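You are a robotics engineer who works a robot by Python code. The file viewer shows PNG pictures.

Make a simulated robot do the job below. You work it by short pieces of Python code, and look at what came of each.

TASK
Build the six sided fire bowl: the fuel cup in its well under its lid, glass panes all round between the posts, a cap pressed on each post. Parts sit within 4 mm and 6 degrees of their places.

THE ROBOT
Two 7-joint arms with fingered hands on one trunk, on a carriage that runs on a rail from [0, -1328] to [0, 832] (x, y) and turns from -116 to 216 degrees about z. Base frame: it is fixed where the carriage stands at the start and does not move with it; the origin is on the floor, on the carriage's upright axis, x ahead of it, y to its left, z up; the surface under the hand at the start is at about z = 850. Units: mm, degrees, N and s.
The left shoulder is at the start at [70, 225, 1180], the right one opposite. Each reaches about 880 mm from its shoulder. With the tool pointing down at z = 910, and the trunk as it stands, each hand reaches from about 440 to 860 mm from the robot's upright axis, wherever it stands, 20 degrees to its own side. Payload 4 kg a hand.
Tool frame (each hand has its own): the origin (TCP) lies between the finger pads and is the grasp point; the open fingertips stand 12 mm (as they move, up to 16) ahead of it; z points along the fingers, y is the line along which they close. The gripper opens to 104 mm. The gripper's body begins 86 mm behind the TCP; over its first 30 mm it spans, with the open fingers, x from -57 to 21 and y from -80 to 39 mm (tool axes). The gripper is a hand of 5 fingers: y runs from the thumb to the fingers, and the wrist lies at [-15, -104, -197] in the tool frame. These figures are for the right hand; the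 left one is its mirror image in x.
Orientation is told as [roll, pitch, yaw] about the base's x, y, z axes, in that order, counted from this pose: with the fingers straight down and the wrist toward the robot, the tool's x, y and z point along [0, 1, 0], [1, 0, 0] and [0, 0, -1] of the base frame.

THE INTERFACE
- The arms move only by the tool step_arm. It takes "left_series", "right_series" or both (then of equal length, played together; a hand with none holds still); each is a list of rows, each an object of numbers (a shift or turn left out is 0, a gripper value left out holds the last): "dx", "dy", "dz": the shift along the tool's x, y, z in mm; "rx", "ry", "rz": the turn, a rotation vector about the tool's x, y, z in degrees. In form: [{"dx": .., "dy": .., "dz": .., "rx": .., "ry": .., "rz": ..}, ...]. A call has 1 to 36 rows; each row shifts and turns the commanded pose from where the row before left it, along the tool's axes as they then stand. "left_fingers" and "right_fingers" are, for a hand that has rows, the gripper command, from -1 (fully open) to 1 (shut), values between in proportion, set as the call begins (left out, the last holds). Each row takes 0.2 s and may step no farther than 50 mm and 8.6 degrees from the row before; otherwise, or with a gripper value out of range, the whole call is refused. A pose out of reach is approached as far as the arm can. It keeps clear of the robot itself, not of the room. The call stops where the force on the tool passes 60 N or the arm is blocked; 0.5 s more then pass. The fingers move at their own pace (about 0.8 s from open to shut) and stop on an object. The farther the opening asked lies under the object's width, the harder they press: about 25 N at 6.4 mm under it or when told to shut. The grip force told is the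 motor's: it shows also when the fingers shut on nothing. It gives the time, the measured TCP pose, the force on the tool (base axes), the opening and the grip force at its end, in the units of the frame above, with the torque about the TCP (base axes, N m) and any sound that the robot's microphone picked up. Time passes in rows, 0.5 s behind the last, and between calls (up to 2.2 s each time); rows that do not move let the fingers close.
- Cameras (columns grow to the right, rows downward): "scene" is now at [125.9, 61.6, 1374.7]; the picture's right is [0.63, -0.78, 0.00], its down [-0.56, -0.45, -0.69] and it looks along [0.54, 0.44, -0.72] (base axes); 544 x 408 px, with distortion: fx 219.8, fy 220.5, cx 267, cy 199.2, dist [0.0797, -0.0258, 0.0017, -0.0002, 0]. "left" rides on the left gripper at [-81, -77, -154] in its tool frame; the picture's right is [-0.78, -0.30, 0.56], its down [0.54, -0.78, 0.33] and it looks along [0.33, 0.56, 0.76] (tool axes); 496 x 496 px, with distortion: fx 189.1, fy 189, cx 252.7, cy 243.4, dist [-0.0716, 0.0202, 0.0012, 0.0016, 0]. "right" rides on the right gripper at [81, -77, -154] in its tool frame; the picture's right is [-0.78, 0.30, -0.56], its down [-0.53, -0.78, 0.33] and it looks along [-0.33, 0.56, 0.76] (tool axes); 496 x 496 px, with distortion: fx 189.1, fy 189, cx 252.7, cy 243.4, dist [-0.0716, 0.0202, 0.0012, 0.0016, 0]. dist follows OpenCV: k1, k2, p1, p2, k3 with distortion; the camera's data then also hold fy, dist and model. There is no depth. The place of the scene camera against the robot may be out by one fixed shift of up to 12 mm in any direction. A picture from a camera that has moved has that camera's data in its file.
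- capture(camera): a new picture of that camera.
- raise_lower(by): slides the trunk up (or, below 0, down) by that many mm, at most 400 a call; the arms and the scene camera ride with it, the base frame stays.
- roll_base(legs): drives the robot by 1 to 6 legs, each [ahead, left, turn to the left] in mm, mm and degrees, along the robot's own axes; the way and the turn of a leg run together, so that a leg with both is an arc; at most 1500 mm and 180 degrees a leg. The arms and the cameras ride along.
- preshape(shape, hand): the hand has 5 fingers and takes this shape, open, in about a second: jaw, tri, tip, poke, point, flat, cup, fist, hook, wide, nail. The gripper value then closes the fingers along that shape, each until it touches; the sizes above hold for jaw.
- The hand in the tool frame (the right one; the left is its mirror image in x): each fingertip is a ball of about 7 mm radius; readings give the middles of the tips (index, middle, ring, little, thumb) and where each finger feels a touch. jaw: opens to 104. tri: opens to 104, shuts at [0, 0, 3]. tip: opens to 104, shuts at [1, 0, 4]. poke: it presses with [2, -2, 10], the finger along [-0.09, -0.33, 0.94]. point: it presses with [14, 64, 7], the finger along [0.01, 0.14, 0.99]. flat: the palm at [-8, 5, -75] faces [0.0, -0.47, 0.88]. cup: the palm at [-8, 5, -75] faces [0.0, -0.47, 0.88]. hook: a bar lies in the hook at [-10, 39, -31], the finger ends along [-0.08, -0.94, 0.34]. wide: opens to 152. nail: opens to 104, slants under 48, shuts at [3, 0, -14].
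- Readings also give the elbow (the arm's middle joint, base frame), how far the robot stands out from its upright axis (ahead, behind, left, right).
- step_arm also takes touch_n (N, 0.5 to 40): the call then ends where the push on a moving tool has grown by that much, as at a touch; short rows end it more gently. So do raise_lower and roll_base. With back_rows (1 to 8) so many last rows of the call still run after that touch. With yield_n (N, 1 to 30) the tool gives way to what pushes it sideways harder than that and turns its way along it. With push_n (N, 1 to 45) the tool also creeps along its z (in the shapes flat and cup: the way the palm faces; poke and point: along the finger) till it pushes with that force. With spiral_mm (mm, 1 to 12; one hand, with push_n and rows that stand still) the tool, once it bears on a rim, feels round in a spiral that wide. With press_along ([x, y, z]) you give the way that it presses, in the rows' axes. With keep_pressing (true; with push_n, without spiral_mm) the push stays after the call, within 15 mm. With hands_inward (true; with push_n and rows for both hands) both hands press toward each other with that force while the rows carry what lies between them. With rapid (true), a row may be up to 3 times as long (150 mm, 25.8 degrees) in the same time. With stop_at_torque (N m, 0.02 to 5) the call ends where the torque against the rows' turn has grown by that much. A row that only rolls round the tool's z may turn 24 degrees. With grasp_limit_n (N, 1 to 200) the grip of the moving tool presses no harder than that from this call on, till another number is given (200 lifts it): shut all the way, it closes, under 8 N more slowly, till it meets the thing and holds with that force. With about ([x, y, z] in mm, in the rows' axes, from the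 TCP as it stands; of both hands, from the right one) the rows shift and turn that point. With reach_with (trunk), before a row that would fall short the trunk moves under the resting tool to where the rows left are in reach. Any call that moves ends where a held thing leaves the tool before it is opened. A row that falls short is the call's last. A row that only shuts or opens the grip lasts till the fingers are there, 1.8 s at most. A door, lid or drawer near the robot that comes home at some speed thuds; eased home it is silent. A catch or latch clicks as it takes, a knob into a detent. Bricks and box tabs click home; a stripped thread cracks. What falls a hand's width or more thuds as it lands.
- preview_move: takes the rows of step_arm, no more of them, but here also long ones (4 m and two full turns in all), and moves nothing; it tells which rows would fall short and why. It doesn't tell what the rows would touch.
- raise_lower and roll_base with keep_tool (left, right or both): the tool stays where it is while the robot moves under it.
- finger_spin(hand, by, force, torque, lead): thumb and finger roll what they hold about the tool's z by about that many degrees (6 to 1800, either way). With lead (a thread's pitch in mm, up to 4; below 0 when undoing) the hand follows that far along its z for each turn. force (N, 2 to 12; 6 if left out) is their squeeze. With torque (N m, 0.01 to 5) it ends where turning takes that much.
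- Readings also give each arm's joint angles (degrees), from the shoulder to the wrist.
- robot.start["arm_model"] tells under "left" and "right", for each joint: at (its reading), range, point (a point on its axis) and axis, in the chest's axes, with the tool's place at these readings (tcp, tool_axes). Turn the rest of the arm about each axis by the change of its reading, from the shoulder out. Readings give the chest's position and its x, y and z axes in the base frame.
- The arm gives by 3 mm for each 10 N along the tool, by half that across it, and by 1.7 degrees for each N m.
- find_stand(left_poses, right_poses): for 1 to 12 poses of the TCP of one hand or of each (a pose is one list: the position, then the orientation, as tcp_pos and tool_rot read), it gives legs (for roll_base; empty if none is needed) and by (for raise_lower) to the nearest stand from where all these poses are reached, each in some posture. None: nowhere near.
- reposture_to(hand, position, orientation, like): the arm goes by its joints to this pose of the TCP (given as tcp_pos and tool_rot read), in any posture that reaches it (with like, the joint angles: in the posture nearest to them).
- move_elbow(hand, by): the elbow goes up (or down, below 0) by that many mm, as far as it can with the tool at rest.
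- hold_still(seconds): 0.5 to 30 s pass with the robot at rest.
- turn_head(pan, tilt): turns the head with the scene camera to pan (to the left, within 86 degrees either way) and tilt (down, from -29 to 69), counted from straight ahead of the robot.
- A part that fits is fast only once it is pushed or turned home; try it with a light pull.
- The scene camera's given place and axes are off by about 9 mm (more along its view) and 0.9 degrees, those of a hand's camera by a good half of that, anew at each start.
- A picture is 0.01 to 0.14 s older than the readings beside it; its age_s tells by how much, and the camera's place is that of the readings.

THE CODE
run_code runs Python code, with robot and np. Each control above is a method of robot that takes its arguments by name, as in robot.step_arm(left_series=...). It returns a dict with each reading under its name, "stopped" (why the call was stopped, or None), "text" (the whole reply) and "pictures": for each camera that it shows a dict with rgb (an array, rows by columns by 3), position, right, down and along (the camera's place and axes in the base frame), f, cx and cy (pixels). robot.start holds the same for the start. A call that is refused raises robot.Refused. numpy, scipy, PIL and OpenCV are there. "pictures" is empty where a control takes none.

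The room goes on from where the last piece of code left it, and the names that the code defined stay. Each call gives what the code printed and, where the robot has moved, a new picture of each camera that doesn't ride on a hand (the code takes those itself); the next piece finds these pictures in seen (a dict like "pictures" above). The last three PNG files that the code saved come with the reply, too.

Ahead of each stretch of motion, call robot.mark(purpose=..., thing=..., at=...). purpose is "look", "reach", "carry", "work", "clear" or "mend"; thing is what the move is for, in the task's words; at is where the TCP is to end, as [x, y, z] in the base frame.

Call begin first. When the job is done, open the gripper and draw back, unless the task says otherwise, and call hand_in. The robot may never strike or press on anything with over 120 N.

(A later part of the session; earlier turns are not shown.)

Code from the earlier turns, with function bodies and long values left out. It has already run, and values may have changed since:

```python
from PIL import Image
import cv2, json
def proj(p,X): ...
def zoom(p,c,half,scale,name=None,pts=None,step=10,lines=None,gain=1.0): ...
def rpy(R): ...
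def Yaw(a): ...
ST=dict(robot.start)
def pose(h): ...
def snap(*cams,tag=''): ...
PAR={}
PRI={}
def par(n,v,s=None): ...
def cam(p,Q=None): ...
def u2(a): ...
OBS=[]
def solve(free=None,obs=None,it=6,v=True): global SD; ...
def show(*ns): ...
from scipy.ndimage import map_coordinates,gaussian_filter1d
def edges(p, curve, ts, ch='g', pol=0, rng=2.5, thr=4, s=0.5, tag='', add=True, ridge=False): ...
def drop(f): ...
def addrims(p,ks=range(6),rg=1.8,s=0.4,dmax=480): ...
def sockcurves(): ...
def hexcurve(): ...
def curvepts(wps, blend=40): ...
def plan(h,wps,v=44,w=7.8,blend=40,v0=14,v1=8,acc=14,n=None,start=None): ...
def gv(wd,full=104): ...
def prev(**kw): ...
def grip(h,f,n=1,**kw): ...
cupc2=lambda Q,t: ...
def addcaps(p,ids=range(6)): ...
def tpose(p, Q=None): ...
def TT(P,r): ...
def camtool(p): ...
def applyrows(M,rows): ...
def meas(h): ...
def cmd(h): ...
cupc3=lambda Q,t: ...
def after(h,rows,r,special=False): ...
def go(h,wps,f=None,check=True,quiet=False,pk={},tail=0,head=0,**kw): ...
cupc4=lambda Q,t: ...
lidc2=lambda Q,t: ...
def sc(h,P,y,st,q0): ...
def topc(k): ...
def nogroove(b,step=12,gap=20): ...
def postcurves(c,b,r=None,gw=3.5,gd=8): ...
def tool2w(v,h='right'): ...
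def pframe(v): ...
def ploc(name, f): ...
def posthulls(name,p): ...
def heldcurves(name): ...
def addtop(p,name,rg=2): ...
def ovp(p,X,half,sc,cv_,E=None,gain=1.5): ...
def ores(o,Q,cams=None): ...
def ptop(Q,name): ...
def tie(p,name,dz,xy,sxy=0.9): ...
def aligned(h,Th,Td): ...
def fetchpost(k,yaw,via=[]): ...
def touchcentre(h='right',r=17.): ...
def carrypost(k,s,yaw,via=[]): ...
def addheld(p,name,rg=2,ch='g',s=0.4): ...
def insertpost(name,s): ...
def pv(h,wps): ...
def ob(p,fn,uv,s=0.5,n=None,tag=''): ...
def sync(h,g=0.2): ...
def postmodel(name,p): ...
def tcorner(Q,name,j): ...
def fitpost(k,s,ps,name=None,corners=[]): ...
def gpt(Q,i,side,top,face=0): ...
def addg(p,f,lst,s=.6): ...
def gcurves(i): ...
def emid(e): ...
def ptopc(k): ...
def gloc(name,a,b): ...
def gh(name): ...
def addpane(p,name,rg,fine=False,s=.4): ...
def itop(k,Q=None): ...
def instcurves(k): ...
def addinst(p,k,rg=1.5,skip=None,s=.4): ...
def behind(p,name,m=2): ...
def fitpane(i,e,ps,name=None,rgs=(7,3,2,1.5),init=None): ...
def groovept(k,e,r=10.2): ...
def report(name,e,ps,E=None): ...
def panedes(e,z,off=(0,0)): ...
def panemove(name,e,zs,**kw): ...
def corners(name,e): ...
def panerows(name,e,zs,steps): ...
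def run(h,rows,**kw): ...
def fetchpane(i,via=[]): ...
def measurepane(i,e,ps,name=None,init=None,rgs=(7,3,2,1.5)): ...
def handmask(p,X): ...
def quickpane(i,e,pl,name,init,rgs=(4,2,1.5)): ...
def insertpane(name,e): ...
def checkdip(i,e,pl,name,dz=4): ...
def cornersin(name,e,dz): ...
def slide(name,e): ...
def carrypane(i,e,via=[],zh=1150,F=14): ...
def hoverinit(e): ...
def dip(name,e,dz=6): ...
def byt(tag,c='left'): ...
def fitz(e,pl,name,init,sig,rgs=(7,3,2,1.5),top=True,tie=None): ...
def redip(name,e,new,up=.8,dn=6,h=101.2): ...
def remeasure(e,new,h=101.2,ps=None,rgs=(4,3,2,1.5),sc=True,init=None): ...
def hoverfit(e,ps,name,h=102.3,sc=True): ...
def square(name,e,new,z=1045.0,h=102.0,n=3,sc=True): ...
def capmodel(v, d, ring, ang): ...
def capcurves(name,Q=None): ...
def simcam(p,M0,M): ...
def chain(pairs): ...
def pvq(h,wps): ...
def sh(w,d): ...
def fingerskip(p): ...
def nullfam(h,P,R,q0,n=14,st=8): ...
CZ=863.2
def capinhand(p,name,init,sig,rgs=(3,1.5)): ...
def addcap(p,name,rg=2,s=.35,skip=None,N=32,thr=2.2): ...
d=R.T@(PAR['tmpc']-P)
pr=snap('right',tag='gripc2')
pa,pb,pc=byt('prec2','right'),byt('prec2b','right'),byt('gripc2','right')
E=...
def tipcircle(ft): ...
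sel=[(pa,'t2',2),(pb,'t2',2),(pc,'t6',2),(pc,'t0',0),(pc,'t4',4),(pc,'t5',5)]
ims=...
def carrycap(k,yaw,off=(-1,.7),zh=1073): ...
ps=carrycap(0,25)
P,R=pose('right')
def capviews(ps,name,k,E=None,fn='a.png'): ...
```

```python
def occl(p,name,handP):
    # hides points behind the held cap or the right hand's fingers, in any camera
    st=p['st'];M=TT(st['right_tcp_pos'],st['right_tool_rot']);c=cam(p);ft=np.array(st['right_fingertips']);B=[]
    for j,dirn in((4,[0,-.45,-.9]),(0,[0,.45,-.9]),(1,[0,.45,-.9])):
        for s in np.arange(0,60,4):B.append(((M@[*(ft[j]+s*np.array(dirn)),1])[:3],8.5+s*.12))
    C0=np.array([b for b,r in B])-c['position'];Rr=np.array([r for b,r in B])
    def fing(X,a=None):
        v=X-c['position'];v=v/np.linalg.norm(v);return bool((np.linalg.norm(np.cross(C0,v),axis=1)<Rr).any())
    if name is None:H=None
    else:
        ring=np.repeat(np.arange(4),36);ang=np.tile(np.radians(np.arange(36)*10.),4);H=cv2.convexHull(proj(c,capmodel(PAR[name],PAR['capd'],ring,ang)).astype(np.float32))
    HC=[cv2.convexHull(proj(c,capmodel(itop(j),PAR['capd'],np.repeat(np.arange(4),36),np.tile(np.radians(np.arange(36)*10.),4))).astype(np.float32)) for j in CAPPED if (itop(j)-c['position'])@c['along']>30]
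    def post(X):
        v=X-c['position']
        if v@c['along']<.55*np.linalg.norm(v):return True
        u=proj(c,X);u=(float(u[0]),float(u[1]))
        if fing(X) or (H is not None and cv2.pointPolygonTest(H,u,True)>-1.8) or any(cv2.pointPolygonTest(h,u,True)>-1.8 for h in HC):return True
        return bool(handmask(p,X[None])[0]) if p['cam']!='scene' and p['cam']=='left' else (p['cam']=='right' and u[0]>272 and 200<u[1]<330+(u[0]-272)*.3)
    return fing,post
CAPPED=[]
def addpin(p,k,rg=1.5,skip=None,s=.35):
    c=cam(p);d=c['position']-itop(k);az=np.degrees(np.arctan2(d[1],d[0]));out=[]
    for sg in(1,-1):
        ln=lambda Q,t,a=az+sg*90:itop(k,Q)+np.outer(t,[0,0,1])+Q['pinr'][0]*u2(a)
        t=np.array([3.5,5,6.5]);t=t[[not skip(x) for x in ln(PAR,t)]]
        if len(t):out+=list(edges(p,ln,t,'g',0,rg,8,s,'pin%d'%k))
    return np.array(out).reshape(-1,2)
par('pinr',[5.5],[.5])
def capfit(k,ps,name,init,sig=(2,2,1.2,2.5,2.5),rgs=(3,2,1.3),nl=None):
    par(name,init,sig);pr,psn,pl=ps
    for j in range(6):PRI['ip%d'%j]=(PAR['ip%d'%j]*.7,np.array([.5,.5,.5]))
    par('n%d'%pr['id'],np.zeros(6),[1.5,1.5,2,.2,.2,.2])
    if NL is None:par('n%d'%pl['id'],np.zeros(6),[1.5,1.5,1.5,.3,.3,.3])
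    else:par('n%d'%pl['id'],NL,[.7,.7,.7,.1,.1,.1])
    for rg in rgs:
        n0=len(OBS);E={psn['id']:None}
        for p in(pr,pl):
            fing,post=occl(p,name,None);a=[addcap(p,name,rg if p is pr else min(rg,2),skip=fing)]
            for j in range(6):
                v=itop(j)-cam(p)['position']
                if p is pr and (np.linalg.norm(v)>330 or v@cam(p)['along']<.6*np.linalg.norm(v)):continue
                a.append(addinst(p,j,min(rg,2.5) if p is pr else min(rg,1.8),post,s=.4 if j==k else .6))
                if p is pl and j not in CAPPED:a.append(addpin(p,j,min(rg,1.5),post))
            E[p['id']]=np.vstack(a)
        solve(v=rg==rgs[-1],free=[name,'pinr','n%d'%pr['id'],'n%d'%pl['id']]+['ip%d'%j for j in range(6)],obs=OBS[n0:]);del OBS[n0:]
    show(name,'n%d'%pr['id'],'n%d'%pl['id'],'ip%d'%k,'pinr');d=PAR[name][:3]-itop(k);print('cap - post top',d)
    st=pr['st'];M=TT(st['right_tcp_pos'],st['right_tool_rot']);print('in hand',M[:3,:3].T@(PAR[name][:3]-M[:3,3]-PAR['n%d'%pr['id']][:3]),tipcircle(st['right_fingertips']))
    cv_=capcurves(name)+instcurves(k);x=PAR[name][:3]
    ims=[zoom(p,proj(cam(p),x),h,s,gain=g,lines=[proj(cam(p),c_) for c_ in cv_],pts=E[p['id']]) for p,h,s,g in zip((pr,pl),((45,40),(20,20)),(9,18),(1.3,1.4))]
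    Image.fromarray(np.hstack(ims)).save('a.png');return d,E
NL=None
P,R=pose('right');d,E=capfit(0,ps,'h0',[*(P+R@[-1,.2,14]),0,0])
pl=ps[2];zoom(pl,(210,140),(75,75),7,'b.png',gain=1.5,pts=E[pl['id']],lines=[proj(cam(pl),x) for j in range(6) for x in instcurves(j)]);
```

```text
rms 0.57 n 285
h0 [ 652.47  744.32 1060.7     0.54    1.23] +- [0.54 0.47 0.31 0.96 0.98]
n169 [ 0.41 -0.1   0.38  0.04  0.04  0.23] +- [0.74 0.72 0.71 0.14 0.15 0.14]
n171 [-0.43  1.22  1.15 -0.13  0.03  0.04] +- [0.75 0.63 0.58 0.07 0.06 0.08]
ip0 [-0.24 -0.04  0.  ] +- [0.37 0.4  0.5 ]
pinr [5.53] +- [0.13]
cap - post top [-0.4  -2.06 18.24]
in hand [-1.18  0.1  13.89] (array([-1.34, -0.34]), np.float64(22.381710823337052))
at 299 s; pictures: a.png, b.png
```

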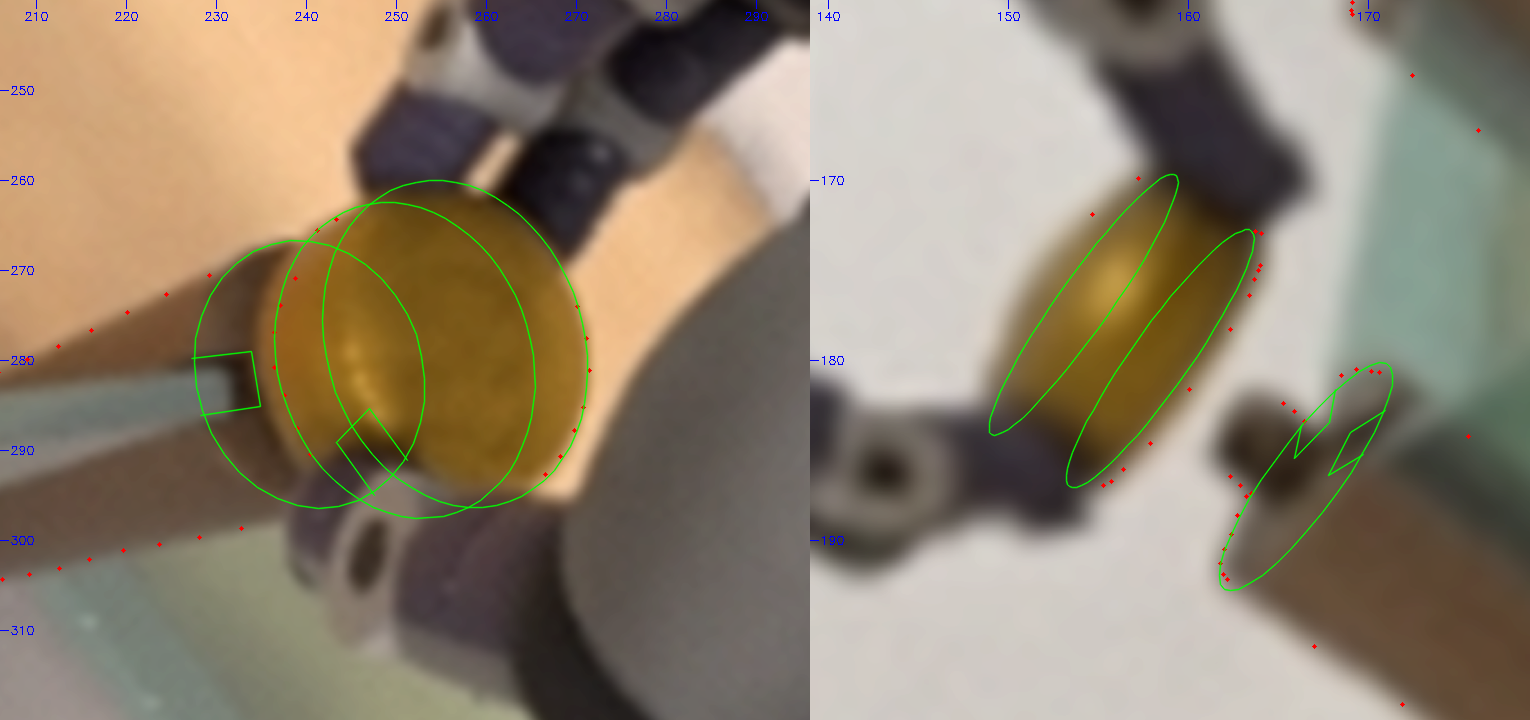

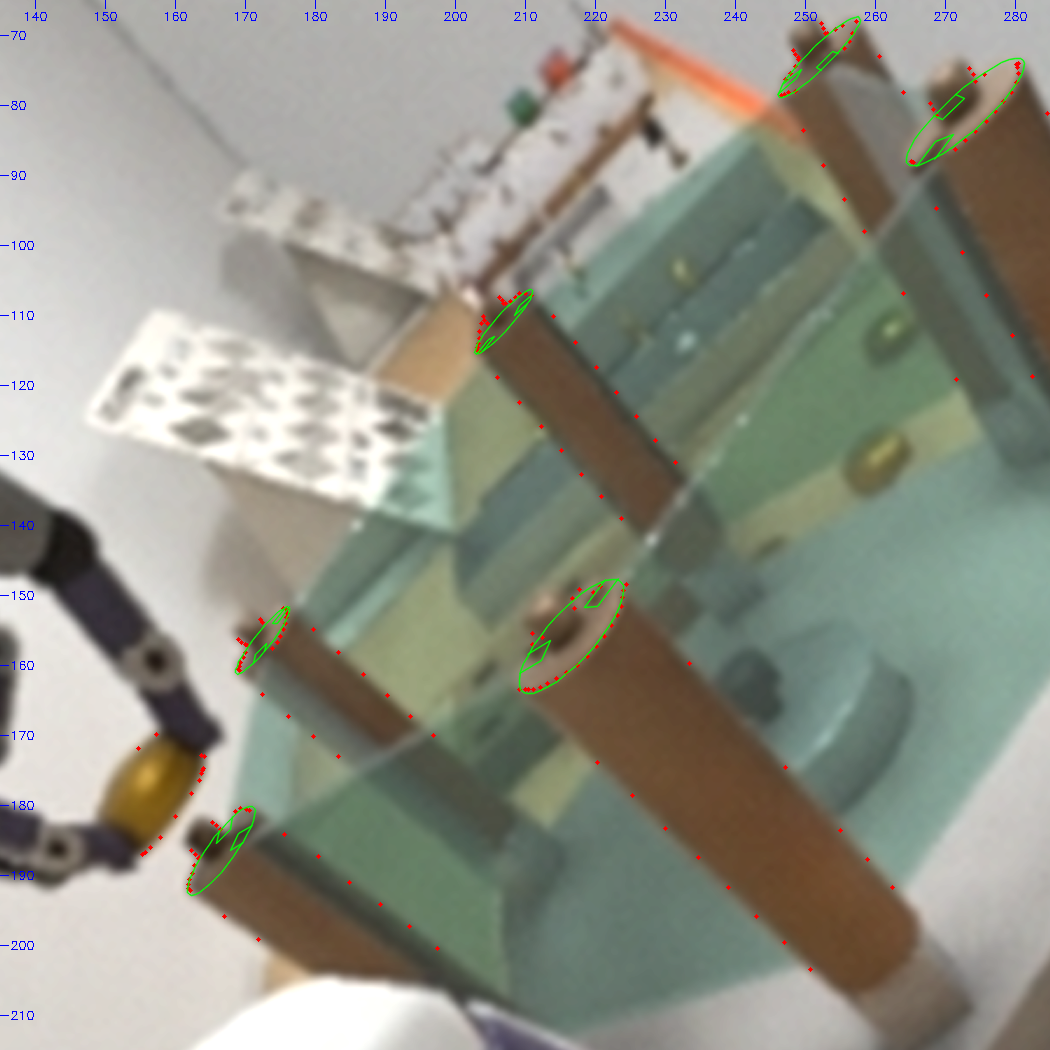

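```python
NL=PAR['n%d'%ps[2]['id']].copy()
def wrows(h,deltas):
    R=cmd(h)[1];return [dict(zip(('dx','dy','dz'),[round(float(a),3) for a in R.T@np.array(d,float)])) for d in deltas]
z0=ST['right_tcp_pos'][2];gap0=d[2]
rows=wrows('right',[[.5,1.7,-3.5],[0,0,-3]]+[[0,0,-2.5]]*6)
r=run('right',rows,touch_n=4)
print('gap now',gap0-(z0-ST['right_tcp_pos'][2]))
ps=snap('right','scene','left',tag='touchc0')
def sideview(ps,k,fn='b.png'):
    x=itop(k)+[0,0,8]
    Image.fromarray(np.hstack([zoom(ps[0],proj(cam(ps[0]),x),(45,40),9,gain=1.3),zoom(ps[2],proj(cam(ps[2]),x),(20,20),18,gain=1.4)])).save(fn)
sideview(ps,0)
```

```text
t 301.6 stop: stopped in row 8 (right hand): the force on the tool changed by as much as was asked; the commanded pose now lies on the row's line, as far along as the tool got | right [653.3, 747.3, 1055.8] [-0.2, -0.4, 25.0] F [1.0, 0.6, -0.2] T [0.08, -0.1, -0.03] w 27.1 g 25.3
    right_fingertips: [[9.3, 18.4, 3.0], [-9.5, 20.5, 3.4], [-25.3, -4.2, -64.4], [-36.5, -6.6, -70.1], [0.1, -21.6, 3.0]]
    right_touch: [[6.6, 16.8, 3.0], [-9.0, 18.4, 2.1], -, -, [-0.6, -18.0, 0.3]]
    right_joint angles: [71.2, 6.7, -90.5, 65.9, 47.3, -51.3, 46.4]
    right joints allow a turn about the tool's z of: [70.0, -70.0]
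    heard: snap
    stops so far: 1, the hardest at 66 N
    stopped in row 8 (right hand): the force on the tool changed by as much as was asked; the commanded pose now lies on the row's line, as far along as the tool got
    meas-cmd [ 1.26 -1.21 -0.  ] [ 0.03 -0.39 -0.  ]
gap now -0.157204823023676
at 302 s; pictures: scene, b.png
```

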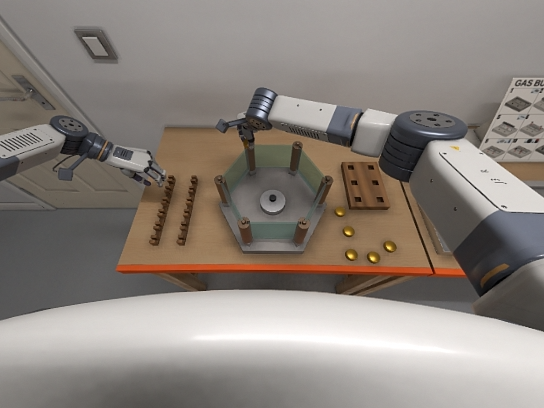

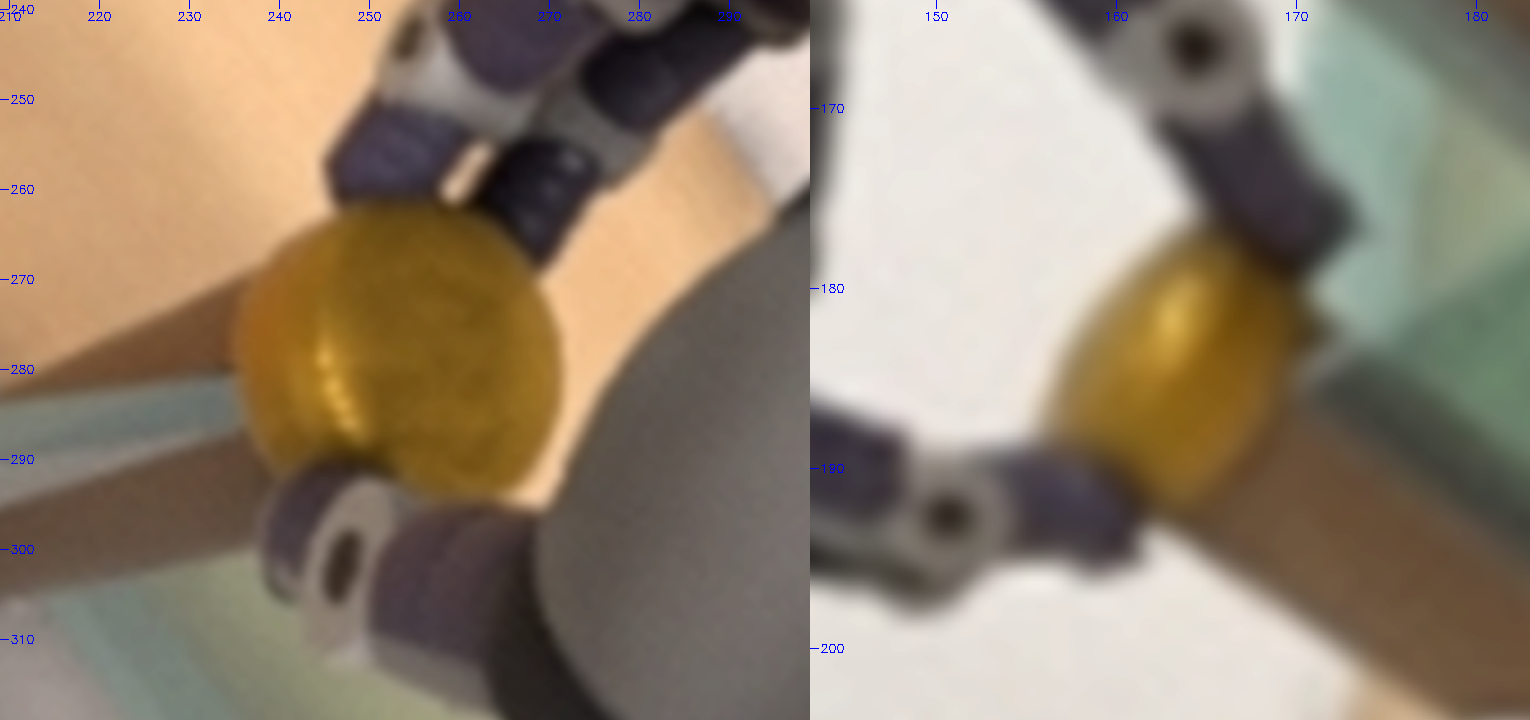

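```python
P,R=cmd('right');robot.mark(purpose='work',thing='cap',at=[float(a) for a in P])
zs=ST['right_tcp_pos'][2]
r=run('right',wrows('right',[[0,0,-2.5]]*2+[[0,0,0]]*2));print('pressed',r['right_force'],r['right_tcp_pos'][2]-zs)
p1=snap('right','scene','left',tag='pressc0')
r=run('right',wrows('right',[[0,0,2.5]]*2+[[0,0,1]]*2+[[0,0,0]]*3));print('pulled',r['right_force'],r['right_tcp_pos'][2]-zs)
ps=snap('right','scene','left',tag='pullc0');sideview(p1,0,'a.png');sideview(ps,0)
```

```text
t 302.4 stop: None | right [652.8, 747.2, 1055.3] [0.0, -0.4, 25.0] F [-0.3, 1.1, 7.6] T [0.06, -0.11, -0.01] w 27.2 g 25.8
    right_mean force: [0.04, 0.64, 7.44]
    right_fingertips: [[8.9, 18.3, 3.2], [-9.5, 20.5, 3.4], [-25.3, -4.2, -64.4], [-36.5, -6.6, -70.1], [0.1, -21.6, 3.0]]
    right_touch: [[6.9, 16.0, 3.4], [-9.9, 16.4, 2.9], -, -, [-0.9, -18.5, 1.5]]
    right_joint angles: [71.0, 6.7, -90.4, 65.6, 47.3, -51.0, 46.2]
    right joints allow a turn about the tool's z of: [70.0, -60.0]
    stops so far: 1, the hardest at 66 N
    meas-cmd [ 0.76 -1.31  4.5 ] [ 0.21 -0.3  -0.  ]
pressed [-0.3, 1.1, 7.6] -0.5
t 303.9 stop: None | right [650.8, 745.9, 1055.4] [-0.1, -0.2, 25.0] F [1.1, 0.3, -2.5] T [0.09, -0.13, 0.01] w 27.0 g 24.7
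    right_mean force: [0.46, 0.69, -1.85]
    right_fingertips: [[9.0, 18.8, 2.9], [-9.5, 20.5, 3.4], [-25.3, -4.2, -64.4], [-36.5, -6.6, -70.1], [0.1, -21.6, 3.0]]
    right_touch: [[7.8, 15.7, 3.3], [-9.4, 17.9, 1.9], -, -, [-0.8, -18.1, -0.1]]
    right_joint angles: [71.1, 7.0, -90.2, 66.2, 47.4, -51.5, 46.3]
    right joints allow a turn about the tool's z of: [70.0, -70.0]
    stops so far: 1, the hardest at 66 N
    meas-cmd [-1.24 -2.61 -2.4 ] [ 0.03 -0.16 -0.  ]
pulled [1.1, 0.3, -2.5] -0.3999999999998636
at 304 s; pictures: scene, a.png, b.png
```

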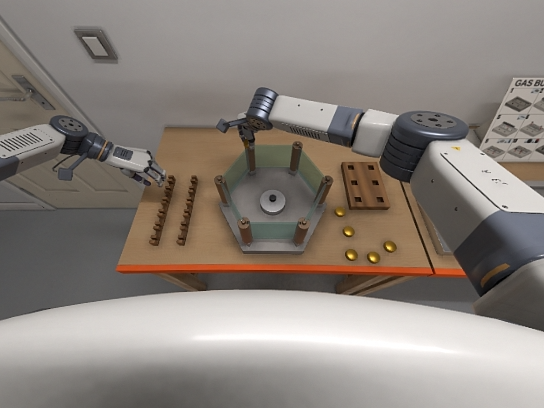

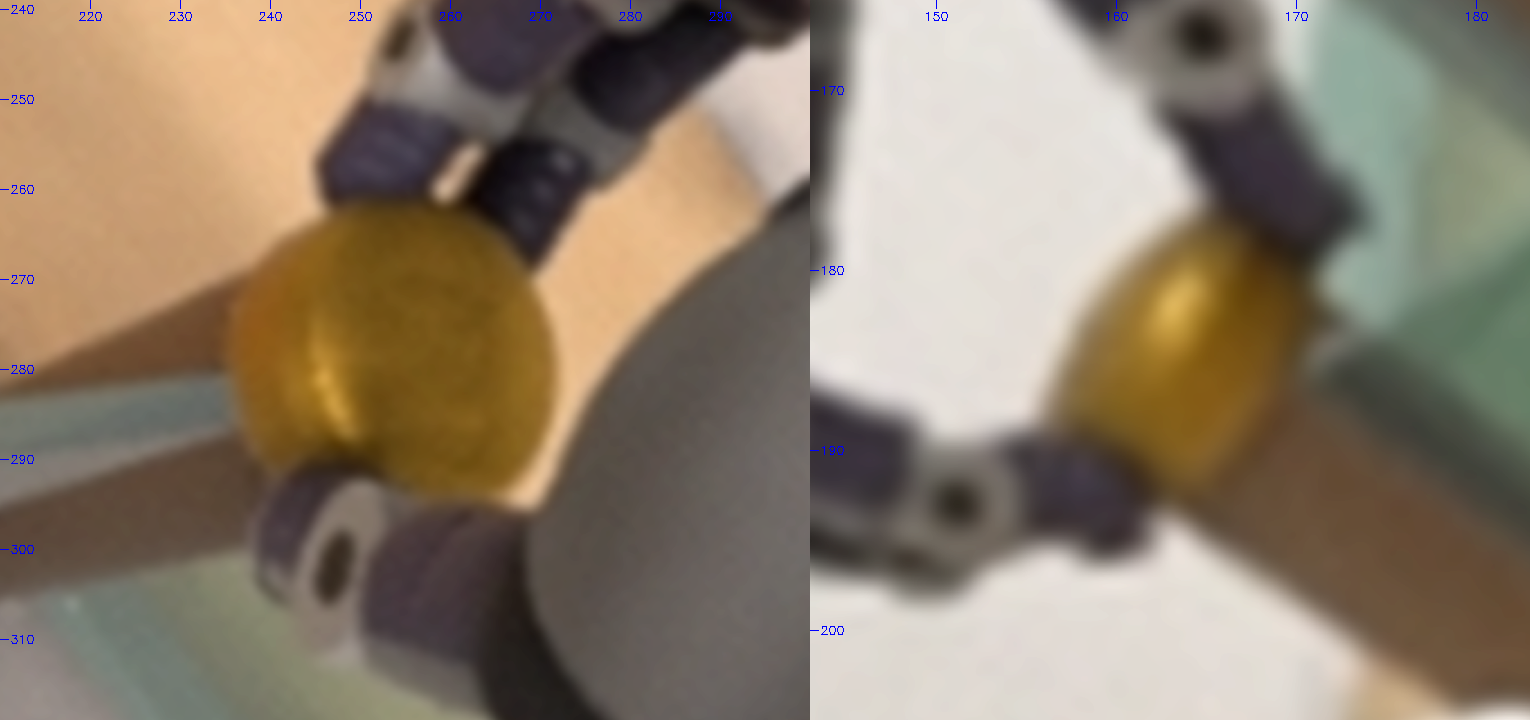

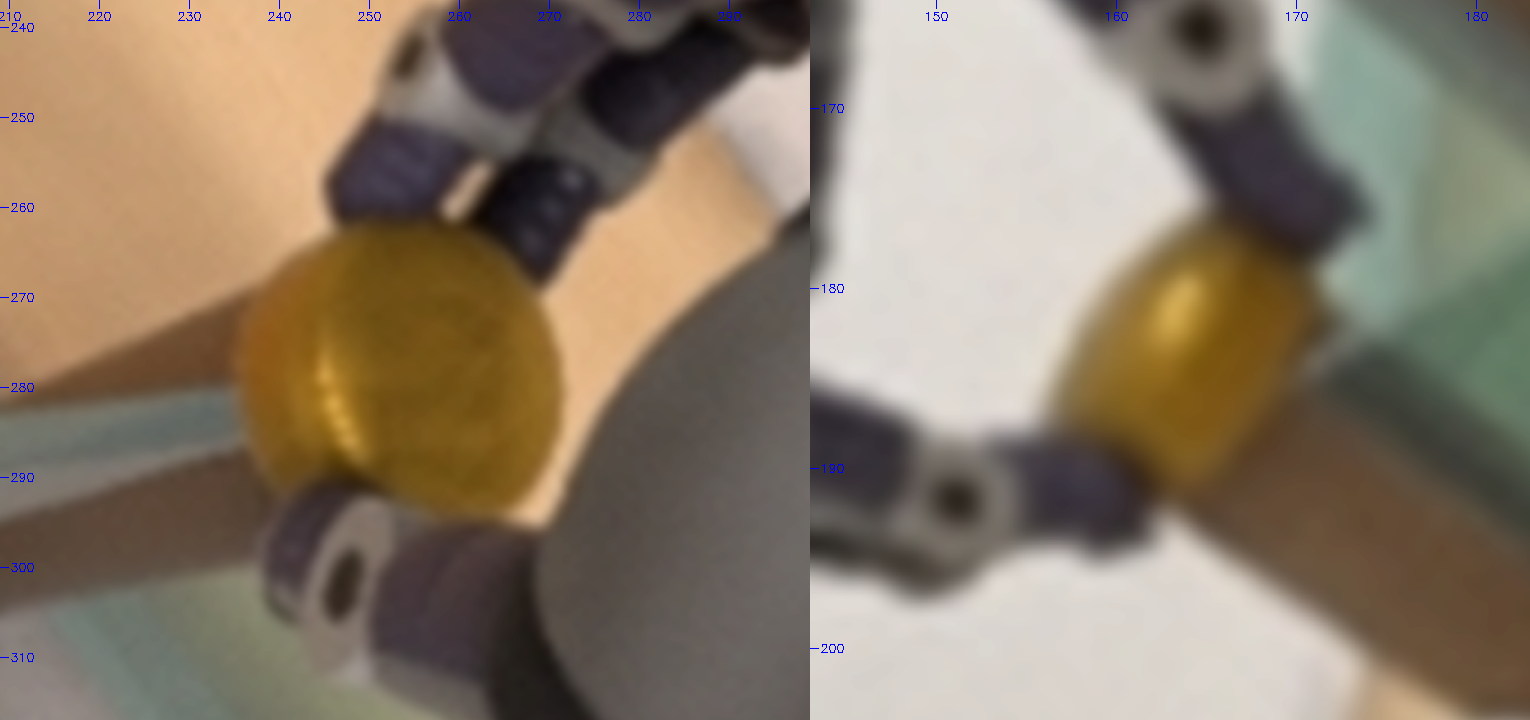

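```python
CAPPED.append(0)
def fetchcap(i,yaw):
    P,R=cmd('right');y0=rpy(R)[2];c=PAR['c%d'%i];q=c+Yaw(yaw)@[.5,0,0]
    robot.mark(purpose='clear',thing='cap',at=[float(P[0]),float(P[1]),1100])
    go('right',[([P[0],P[1],P[2]+14],R)],f=gv(50),head=2,quiet=True,pk=dict(v0=6,v1=12))
    robot.mark(purpose='reach',thing='cap',at=[float(q[0]),float(q[1]),CZ])
    s=np.clip((425-P[1])/(q[1]-P[1]),0,1);mid=P+s*(q-P)
    w=[([P[0],P[1],1100],y0),([mid[0],mid[1],1100],y0+(yaw-y0)*.8),([q[0],q[1],950],yaw),([q[0],q[1],CZ],yaw)]
    go('right',w,pk=dict(blend=[25,35,40],v0=14,v1=4,acc=10));sync('right')
    p=snap('right',tag='prec%d'%i);E=capinhand(p,'tmpc',c,[3,3,.5])
    zoom(p,proj(cam(p),PAR['tmpc']),50,7,'b.png',pts=E,lines=[proj(cam(p),x) for x in capcurves('tmpc')],gain=1.2);return p
p=fetchcap(0,10)
```

```text
t 310.2 stop: None | right [367.8, 266.7, 861.3] [0.4, -0.1, 10.2] F [0.3, -0.9, 2.3] T [0.0, 0.04, 0.0] w 50.7 g 0.1
    right_fingertips: [[9.6, 32.0, 4.1], [-8.9, 32.3, 4.2], [-25.5, -6.5, -55.6], [-37.0, -8.5, -61.3], [-0.2, -33.3, 3.3]]
    right_touch: [-, -, -, -, [3.9, -37.1, 11.7]]
    right_joint angles: [31.2, 73.7, -92.7, 96.1, -27.4, -17.5, 107.5]
    right joints allow a turn about the tool's z of: [170.0, -290.0]
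    stops so far: 1, the hardest at 66 N
    meas-cmd [-0.69 -1.05 -1.9 ] [ 0.41 -0.03  0.2 ]
tmpc [366.   267.13 848.14] in hand [ 0.65 -1.72 13.16]
at 310 s; pictures: scene, b.png
```

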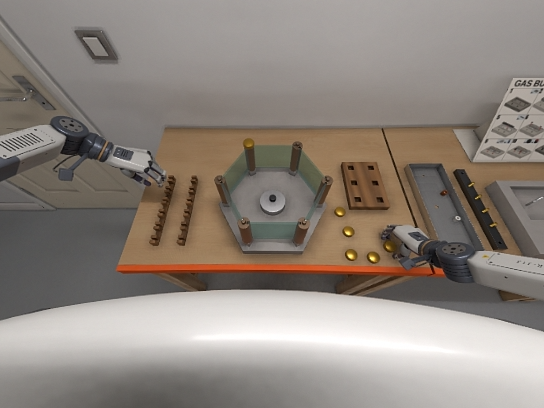

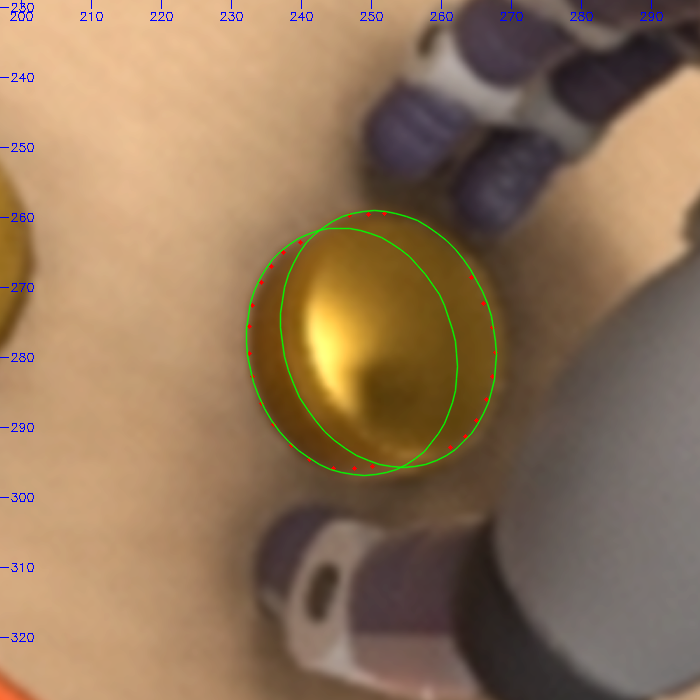

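```python
def pinchcap():
    dz=float(np.clip(863.0-ST['right_tcp_pos'][2],-1.2,1.5))
    run('right',wrows('right',[[0,0,dz]])+[dict(dz=0)]*3,right_fingers=1.0)
    h=ST['right_tcp_pos'][2]-850+.5;o,r_=tipcircle(ST['right_fingertips']);print('h',h,'tips',o,r_);return h
h=pinchcap()
ps=carrycap(1,20,off=(-1,0))
P,R=pose('right');d,E=capfit(1,ps,'h1',[*(P+R@[-1,0,h]),0,0])
```

```text
t 311.5 stop: None | right [369.4, 264.9, 863.0] [0.4, -0.1, 10.2] F [0.2, -0.1, 0.5] T [0.02, 0.01, -0.01] w 31.1 g 24.5
    right_mean force: [-0.08, 0.24, 0.13]
    right_fingertips: [[9.0, 22.5, 3.4], [-9.3, 22.1, 4.4], [-25.0, -7.2, -57.5], [-36.5, -7.8, -63.7], [0.9, -21.9, 2.7]]
    right_touch: [[6.1, 19.2, 3.1], [-9.0, 17.7, 3.2], -, -, [0.6, -19.1, 0.7]]
    right_joint angles: [31.4, 73.8, -92.8, 96.3, -27.1, -17.6, 107.3]
    right joints allow a turn about the tool's z of: [170.0, -290.0]
    stops so far: 1, the hardest at 66 N
    meas-cmd [ 1.05 -2.64 -1.32] [ 0.33 -0.02  0.16]
h 13.5 tips [0.31 1.15] 23.05354225637149
t 316.2 stop: None | right [512.0, 827.7, 1072.6] [0.1, 0.0, 20.0] F [-0.2, 0.5, -1.1] T [-0.03, 0.04, 0.0] w 26.9 g 25.0
    right_fingertips: [[9.6, 20.9, 4.1], [-9.3, 22.1, 4.4], [-24.6, -3.5, -64.6], [-37.0, -4.4, -69.3], [-0.4, -21.2, 3.3]]
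    right_touch: [[5.8, 18.6, 3.4], [-7.9, 17.6, 3.3], -, -, [-1.2, -16.4, 0.6]]
    right_joint angles: [67.3, 1.1, -90.4, 88.1, 32.3, -75.0, 72.0]
    right joints allow a turn about the tool's z of: [60.0, -120.0]
    stops so far: 1, the hardest at 66 N
    meas-cmd [ 2.14 -2.14 -0.4 ] [ 0.09  0.03 -0.  ]
rms 0.74 n 167
h1 [ 513.04  828.68 1059.51   -0.93    1.48] +- [0.48 0.52 0.28 0.84 1.13]
n182 [ 0.21  0.81  2.43 -0.03 -0.06  0.03] +- [0.77 0.83 0.93 0.16 0.17 0.19]
n184 [-0.49  1.1   1.53 -0.08 -0.03  0.05] +- [0.47 0.53 0.46 0.06 0.07 0.06]
ip1 [-0.3   0.04  0.  ] +- [0.34 0.41 0.5 ]
pinr [5.54] +- [0.16]
cap - post top [ 3.03 -0.31 17.05]
in hand [-0.15  0.84 15.53] (array([-1.14,  1.21]), np.float64(22.425110118291897))
at 316 s; pictures: scene, a.png
```

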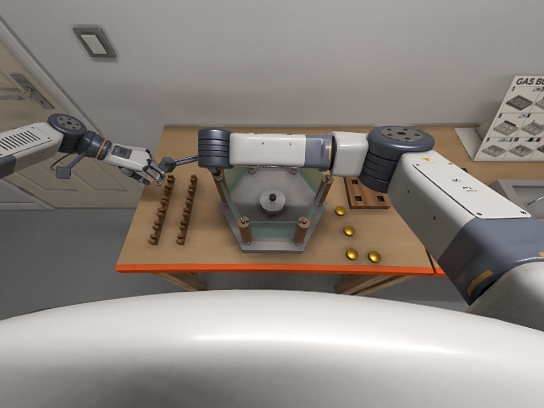

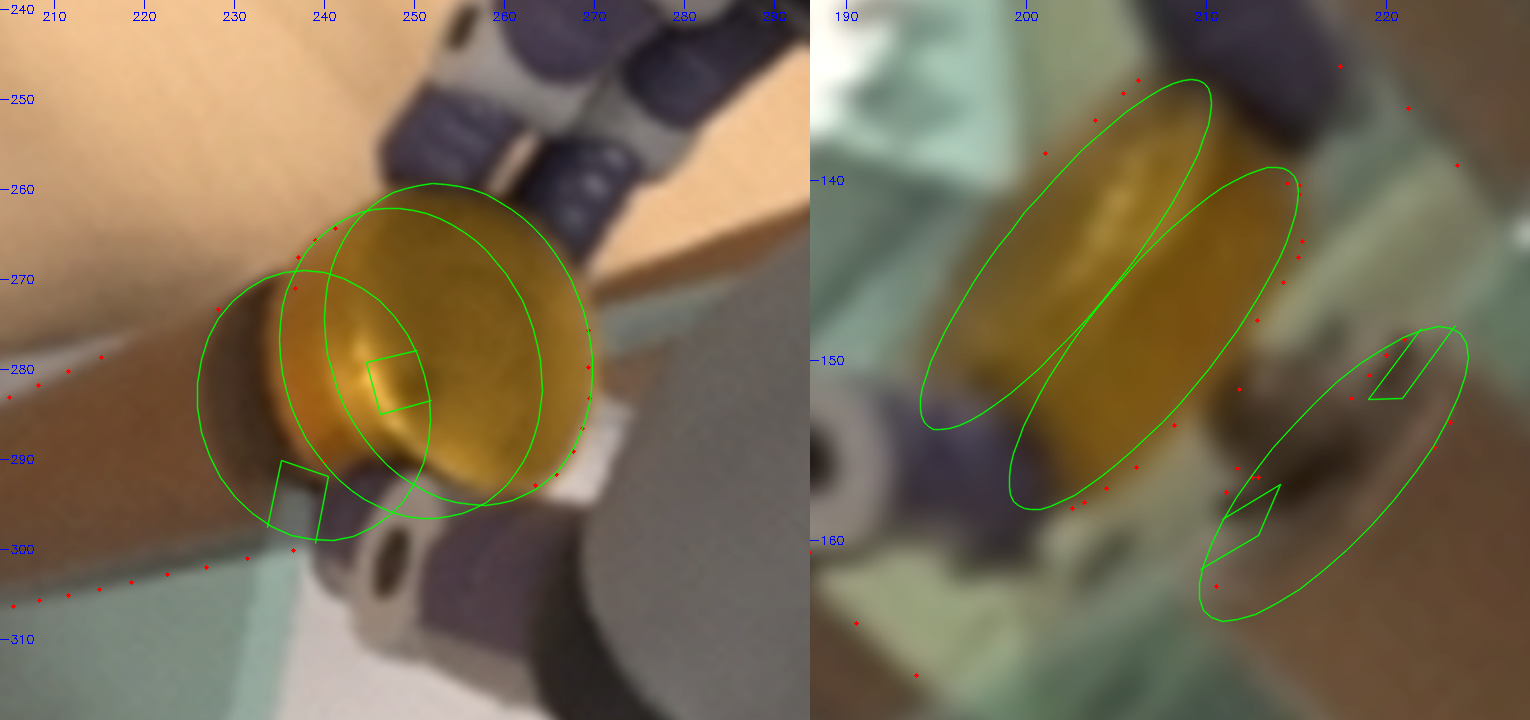

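```python
def setcap(k,d,shift=None):
    z0=ST['right_tcp_pos'][2];gap0=d[2];R=cmd('right')[1]
    s=-(np.array([d[0],d[1],0])+R@[.6,0,0]) if shift is None else np.array([*shift,0])
    n=int(np.ceil((gap0-6.5+4)/2.5))
    r=run('right',wrows('right',[[s[0],s[1],-3],[0,0,-3.5]]+[[0,0,-2.5]]*n),touch_n=5)
    gap=gap0-(z0-ST['right_tcp_pos'][2]);print('gap now',gap,r.get('heard'))
    return gap,r
def presspull(k):
    P,R=cmd('right');robot.mark(purpose='work',thing='cap',at=[float(a) for a in P]);zs=ST['right_tcp_pos'][2]
    r=run('right',wrows('right',[[0,0,-3]]*2));print('pressed',r['right_force'],r['right_tcp_pos'][2]-zs,r.get('heard'))
    r=run('right',wrows('right',[[0,0,3]]*2+[[0,0,2.2]]+[[0,0,0]]*2));print('pulled',r.get('right_mean force'),r['right_tcp_pos'][2]-zs,r.get('heard'))
    ps=snap('right','scene','left',tag='pullc%d'%k);sideview(ps,k,'a.png');return ps
gap,r=setcap(1,d)
if r.get('heard') and 'snap' in str(r['heard']) and gap<1.5: ps=presspull(1)
else: ps=snap('right','scene','left',tag='touchc1');sideview(ps,1)
```

```text
t 318.4 stop: stopped in row 8 (right hand): the force on the tool changed by as much as was asked; the commanded pose now lies on the row's line, as far along as the tool got | right [509.3, 829.0, 1055.5] [0.0, -0.5, 20.0] F [1.1, 0.0, 0.7] T [0.04, -0.14, 0.07] w 26.8 g 24.9
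    right_fingertips: [[8.6, 21.7, 3.4], [-8.1, 21.0, 3.1], [-24.6, -3.5, -64.6], [-37.0, -4.4, -69.3], [0.1, -22.5, 3.2]]
    right_touch: [[7.9, 18.6, 2.9], [-8.6, 18.1, 2.5], -, -, [0.0, -17.1, 1.6]]
    right_joint angles: [66.3, 0.9, -92.1, 87.4, 30.8, -73.5, 73.2]
    right joints allow a turn about the tool's z of: [60.0, -120.0]
    heard: snap
    stops so far: 1, the hardest at 66 N
    stopped in row 8 (right hand): the force on the tool changed by as much as was asked; the commanded pose now lies on the row's line, as far along as the tool got
    meas-cmd [ 1.84 -0.16  0.02] [ 0.15 -0.48 -0.  ]
gap now -0.04913056288592088 snap
t 319.1 stop: None | right [507.8, 830.0, 1056.2] [0.1, -0.7, 20.2] F [2.6, 1.0, 8.4] T [-0.01, -0.14, 0.07] w 26.8 g 25.2
    right_fingertips: [[8.7, 20.6, 2.1], [-8.1, 21.0, 3.1], [-24.6, -3.5, -64.6], [-37.0, -4.4, -69.3], [-0.2, -21.2, 3.2]]
    right_touch: [[7.6, 18.5, 2.5], [-8.7, 17.9, 3.4], -, -, [-0.3, -17.6, 0.9]]
    right_joint angles: [66.1, 1.0, -92.2, 87.4, 30.3, -73.3, 73.3]
    right joints allow a turn about the tool's z of: [60.0, -120.0]
    stops so far: 1, the hardest at 66 N
    meas-cmd [0.34 0.84 6.72] [ 0.32 -0.63  0.2 ]
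pressed [2.6, 1.0, 8.4] 0.7000000000000455 None
t 320.2 stop: None | right [507.9, 828.0, 1055.6] [-0.1, -0.2, 20.1] F [1.4, -0.2, -3.6] T [0.08, -0.12, 0.04] w 26.8 g 25.0
    right_mean force: [1.05, -0.22, -3.15]
    right_fingertips: [[8.8, 20.4, 3.7], [-9.4, 21.2, 2.6], [-24.6, -3.5, -64.6], [-37.0, -4.4, -69.3], [0.3, -22.2, 2.9]]
    right_touch: [[6.8, 18.9, 2.8], [-8.9, 18.9, 2.8], -, -, [-0.2, -18.6, 0.6]]
    right_joint angles: [66.2, 1.0, -92.0, 87.6, 30.7, -73.7, 73.1]
    right joints allow a turn about the tool's z of: [60.0, -120.0]
    stops so far: 1, the hardest at 66 N
    meas-cmd [ 0.44 -1.16 -2.08] [-0.04 -0.23  0.1 ]
pulled [1.05, -0.22, -3.15] 0.09999999999990905 None
at 320 s; pictures: scene, a.png
```

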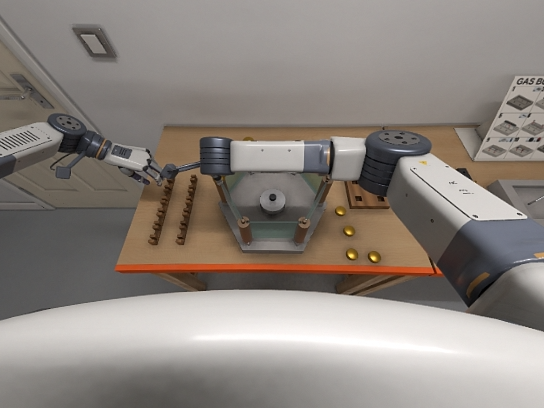

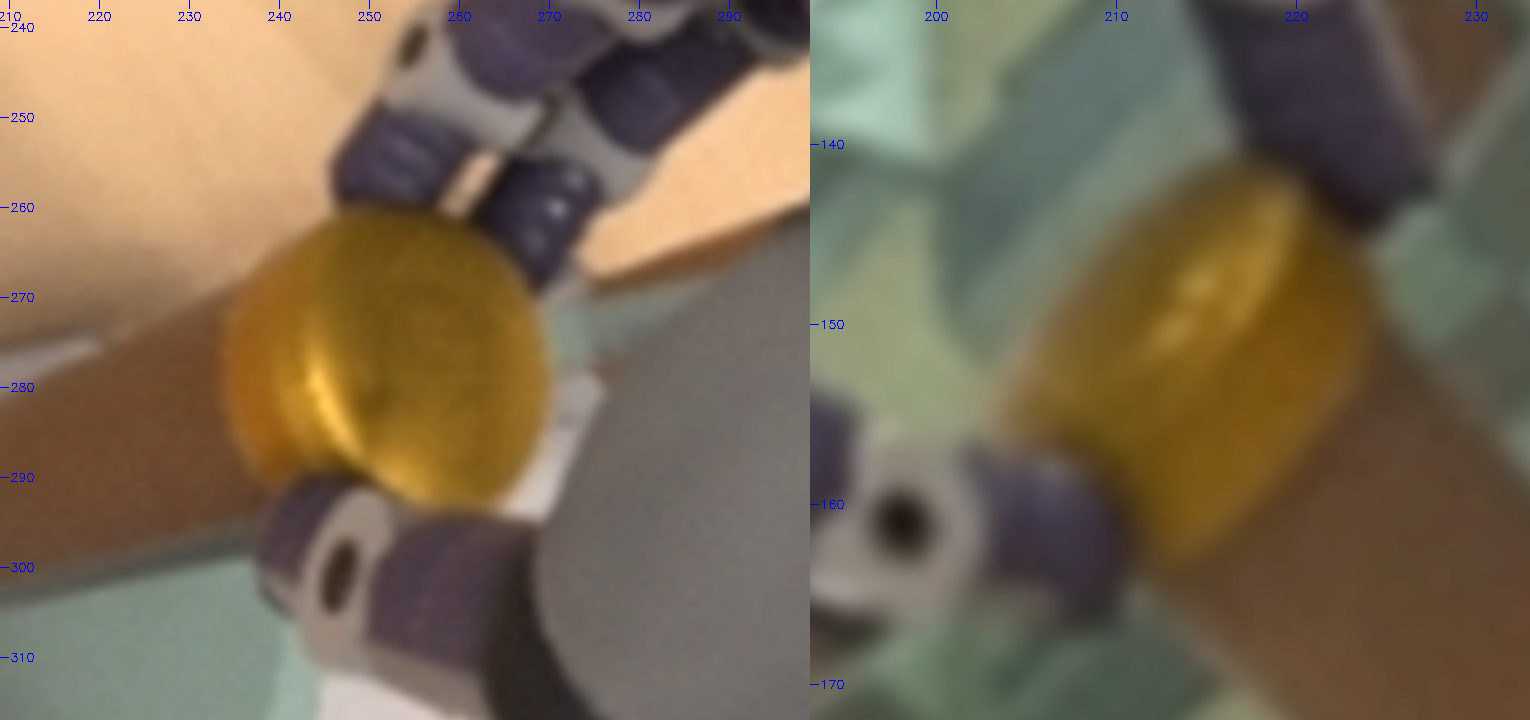

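```python
CAPPED.append(1);CZ=863.6
p=fetchcap(5,20)
```

```text
t 326.3 stop: None | right [497.7, 411.7, 864.5] [0.0, -0.1, 20.0] F [0.3, 0.0, -0.5] T [0.0, -0.01, -0.02] w 51.0 g 0.0
    right_fingertips: [[8.2, 32.2, 4.3], [-8.4, 31.5, 4.4], [-24.7, -6.8, -55.7], [-36.3, -8.3, -62.2], [-0.4, -35.2, 3.0]]
    right_joint angles: [43.6, 53.0, -90.0, 89.7, 19.1, -25.4, 57.7]
    right joints allow a turn about the tool's z of: [190.0, -310.0]
    stops so far: 1, the hardest at 66 N
    meas-cmd [ 0.09 -0.14  0.91] [ 0.03 -0.09 -0.  ]
tmpc [497.36 411.37 850.51] in hand [-0.19 -0.46 13.99]
at 326 s; pictures: scene, b.png
```

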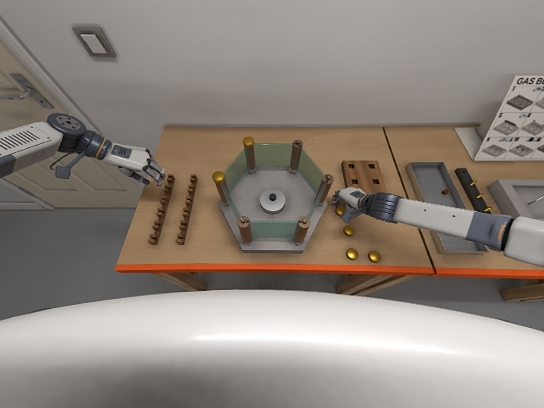

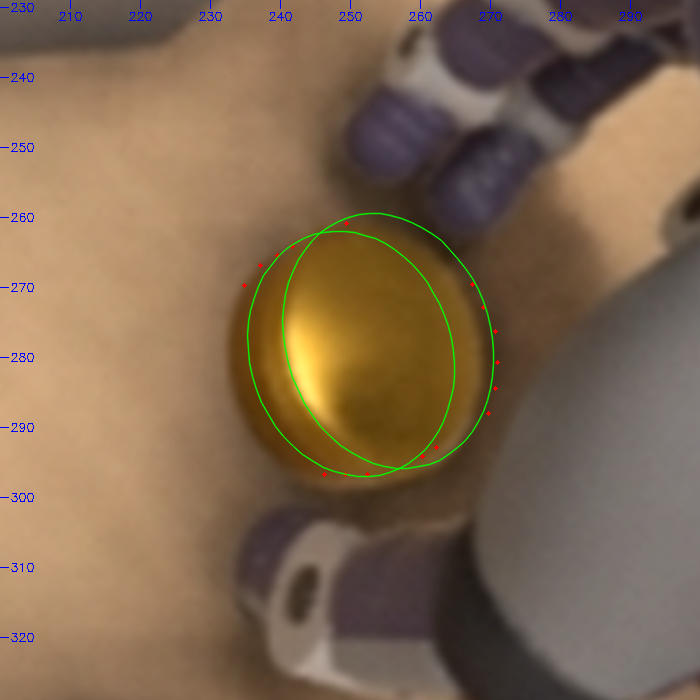

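```python
h=pinchcap()
ps=carrycap(5,15,off=(-.3,.5))
P,R=pose('right');d,E=capfit(5,ps,'h5',[*(P+R@[-.3,.5,h]),0,0])
```

```text
t 327.6 stop: None | right [498.0, 410.8, 863.1] [0.0, -0.1, 20.0] F [-0.1, -0.8, -0.2] T [-0.02, 0.02, -0.04] w 30.2 g 18.0
    right_mean force: [0.17, 0.17, -0.02]
    right_fingertips: [[8.5, 19.8, 4.4], [-8.9, 21.2, 3.6], [-24.6, -6.9, -57.8], [-36.5, -8.4, -64.2], [0.0, -24.2, 2.9]]
    right_touch: [[7.3, 15.8, 4.0], [-7.5, 16.9, 1.9], -, -, [0.7, -18.7, 2.4]]
    right_joint angles: [43.4, 52.9, -89.9, 89.4, 18.9, -25.3, 57.7]
    right joints allow a turn about the tool's z of: [190.0, -310.0]
    stops so far: 1, the hardest at 66 N
    meas-cmd [ 0.37 -1.01  0.53] [ 0.03 -0.08 -0.  ]
h 13.600000000000023 tips [-1.93 -1.01] 23.27412711005286
t 331.2 stop: None | right [651.5, 580.2, 1073.0] [-0.2, 0.0, 15.2] F [-0.3, -0.4, -0.8] T [-0.03, -0.01, 0.02] w 26.0 g 24.6
    right_fingertips: [[8.5, 19.8, 4.4], [-8.5, 19.6, 3.9], [-25.2, -3.8, -66.1], [-37.1, -5.3, -70.0], [0.0, -23.0, 2.1]]
    right_touch: [[8.0, 15.8, 2.6], [-6.8, 16.7, 1.9], -, -, [1.2, -18.7, 2.6]]
    right_joint angles: [72.0, 30.1, -88.3, 84.3, 47.0, -54.5, 50.4]
    right joints allow a turn about the tool's z of: [120.0, -100.0]
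    stops so far: 1, the hardest at 66 N
    meas-cmd [-0.64 -1.27 -0.  ] [-0.19 -0.05  0.2 ]
rms 0.71 n 219
h5 [ 652.87  580.89 1059.53   -0.62   -0.59] +- [0.59 0.54 0.33 0.99 1.18]
n189 [-0.19 -0.63  1.06 -0.   -0.08 -0.04] +- [0.7  0.81 0.9  0.16 0.16 0.17]
n191 [-0.4   1.29  0.94 -0.12  0.04  0.04] +- [0.49 0.54 0.51 0.05 0.06 0.05]
ip5 [-0.24 -0.19  0.  ] +- [0.36 0.42 0.5 ]
pinr [5.57] +- [0.15]
cap - post top [ 0.09 -0.42 17.08]
in hand [ 0.91  1.86 14.53] (array([ 0.24, -0.8 ]), np.float64(22.197446561830805))
at 331 s; pictures: scene, a.png
```

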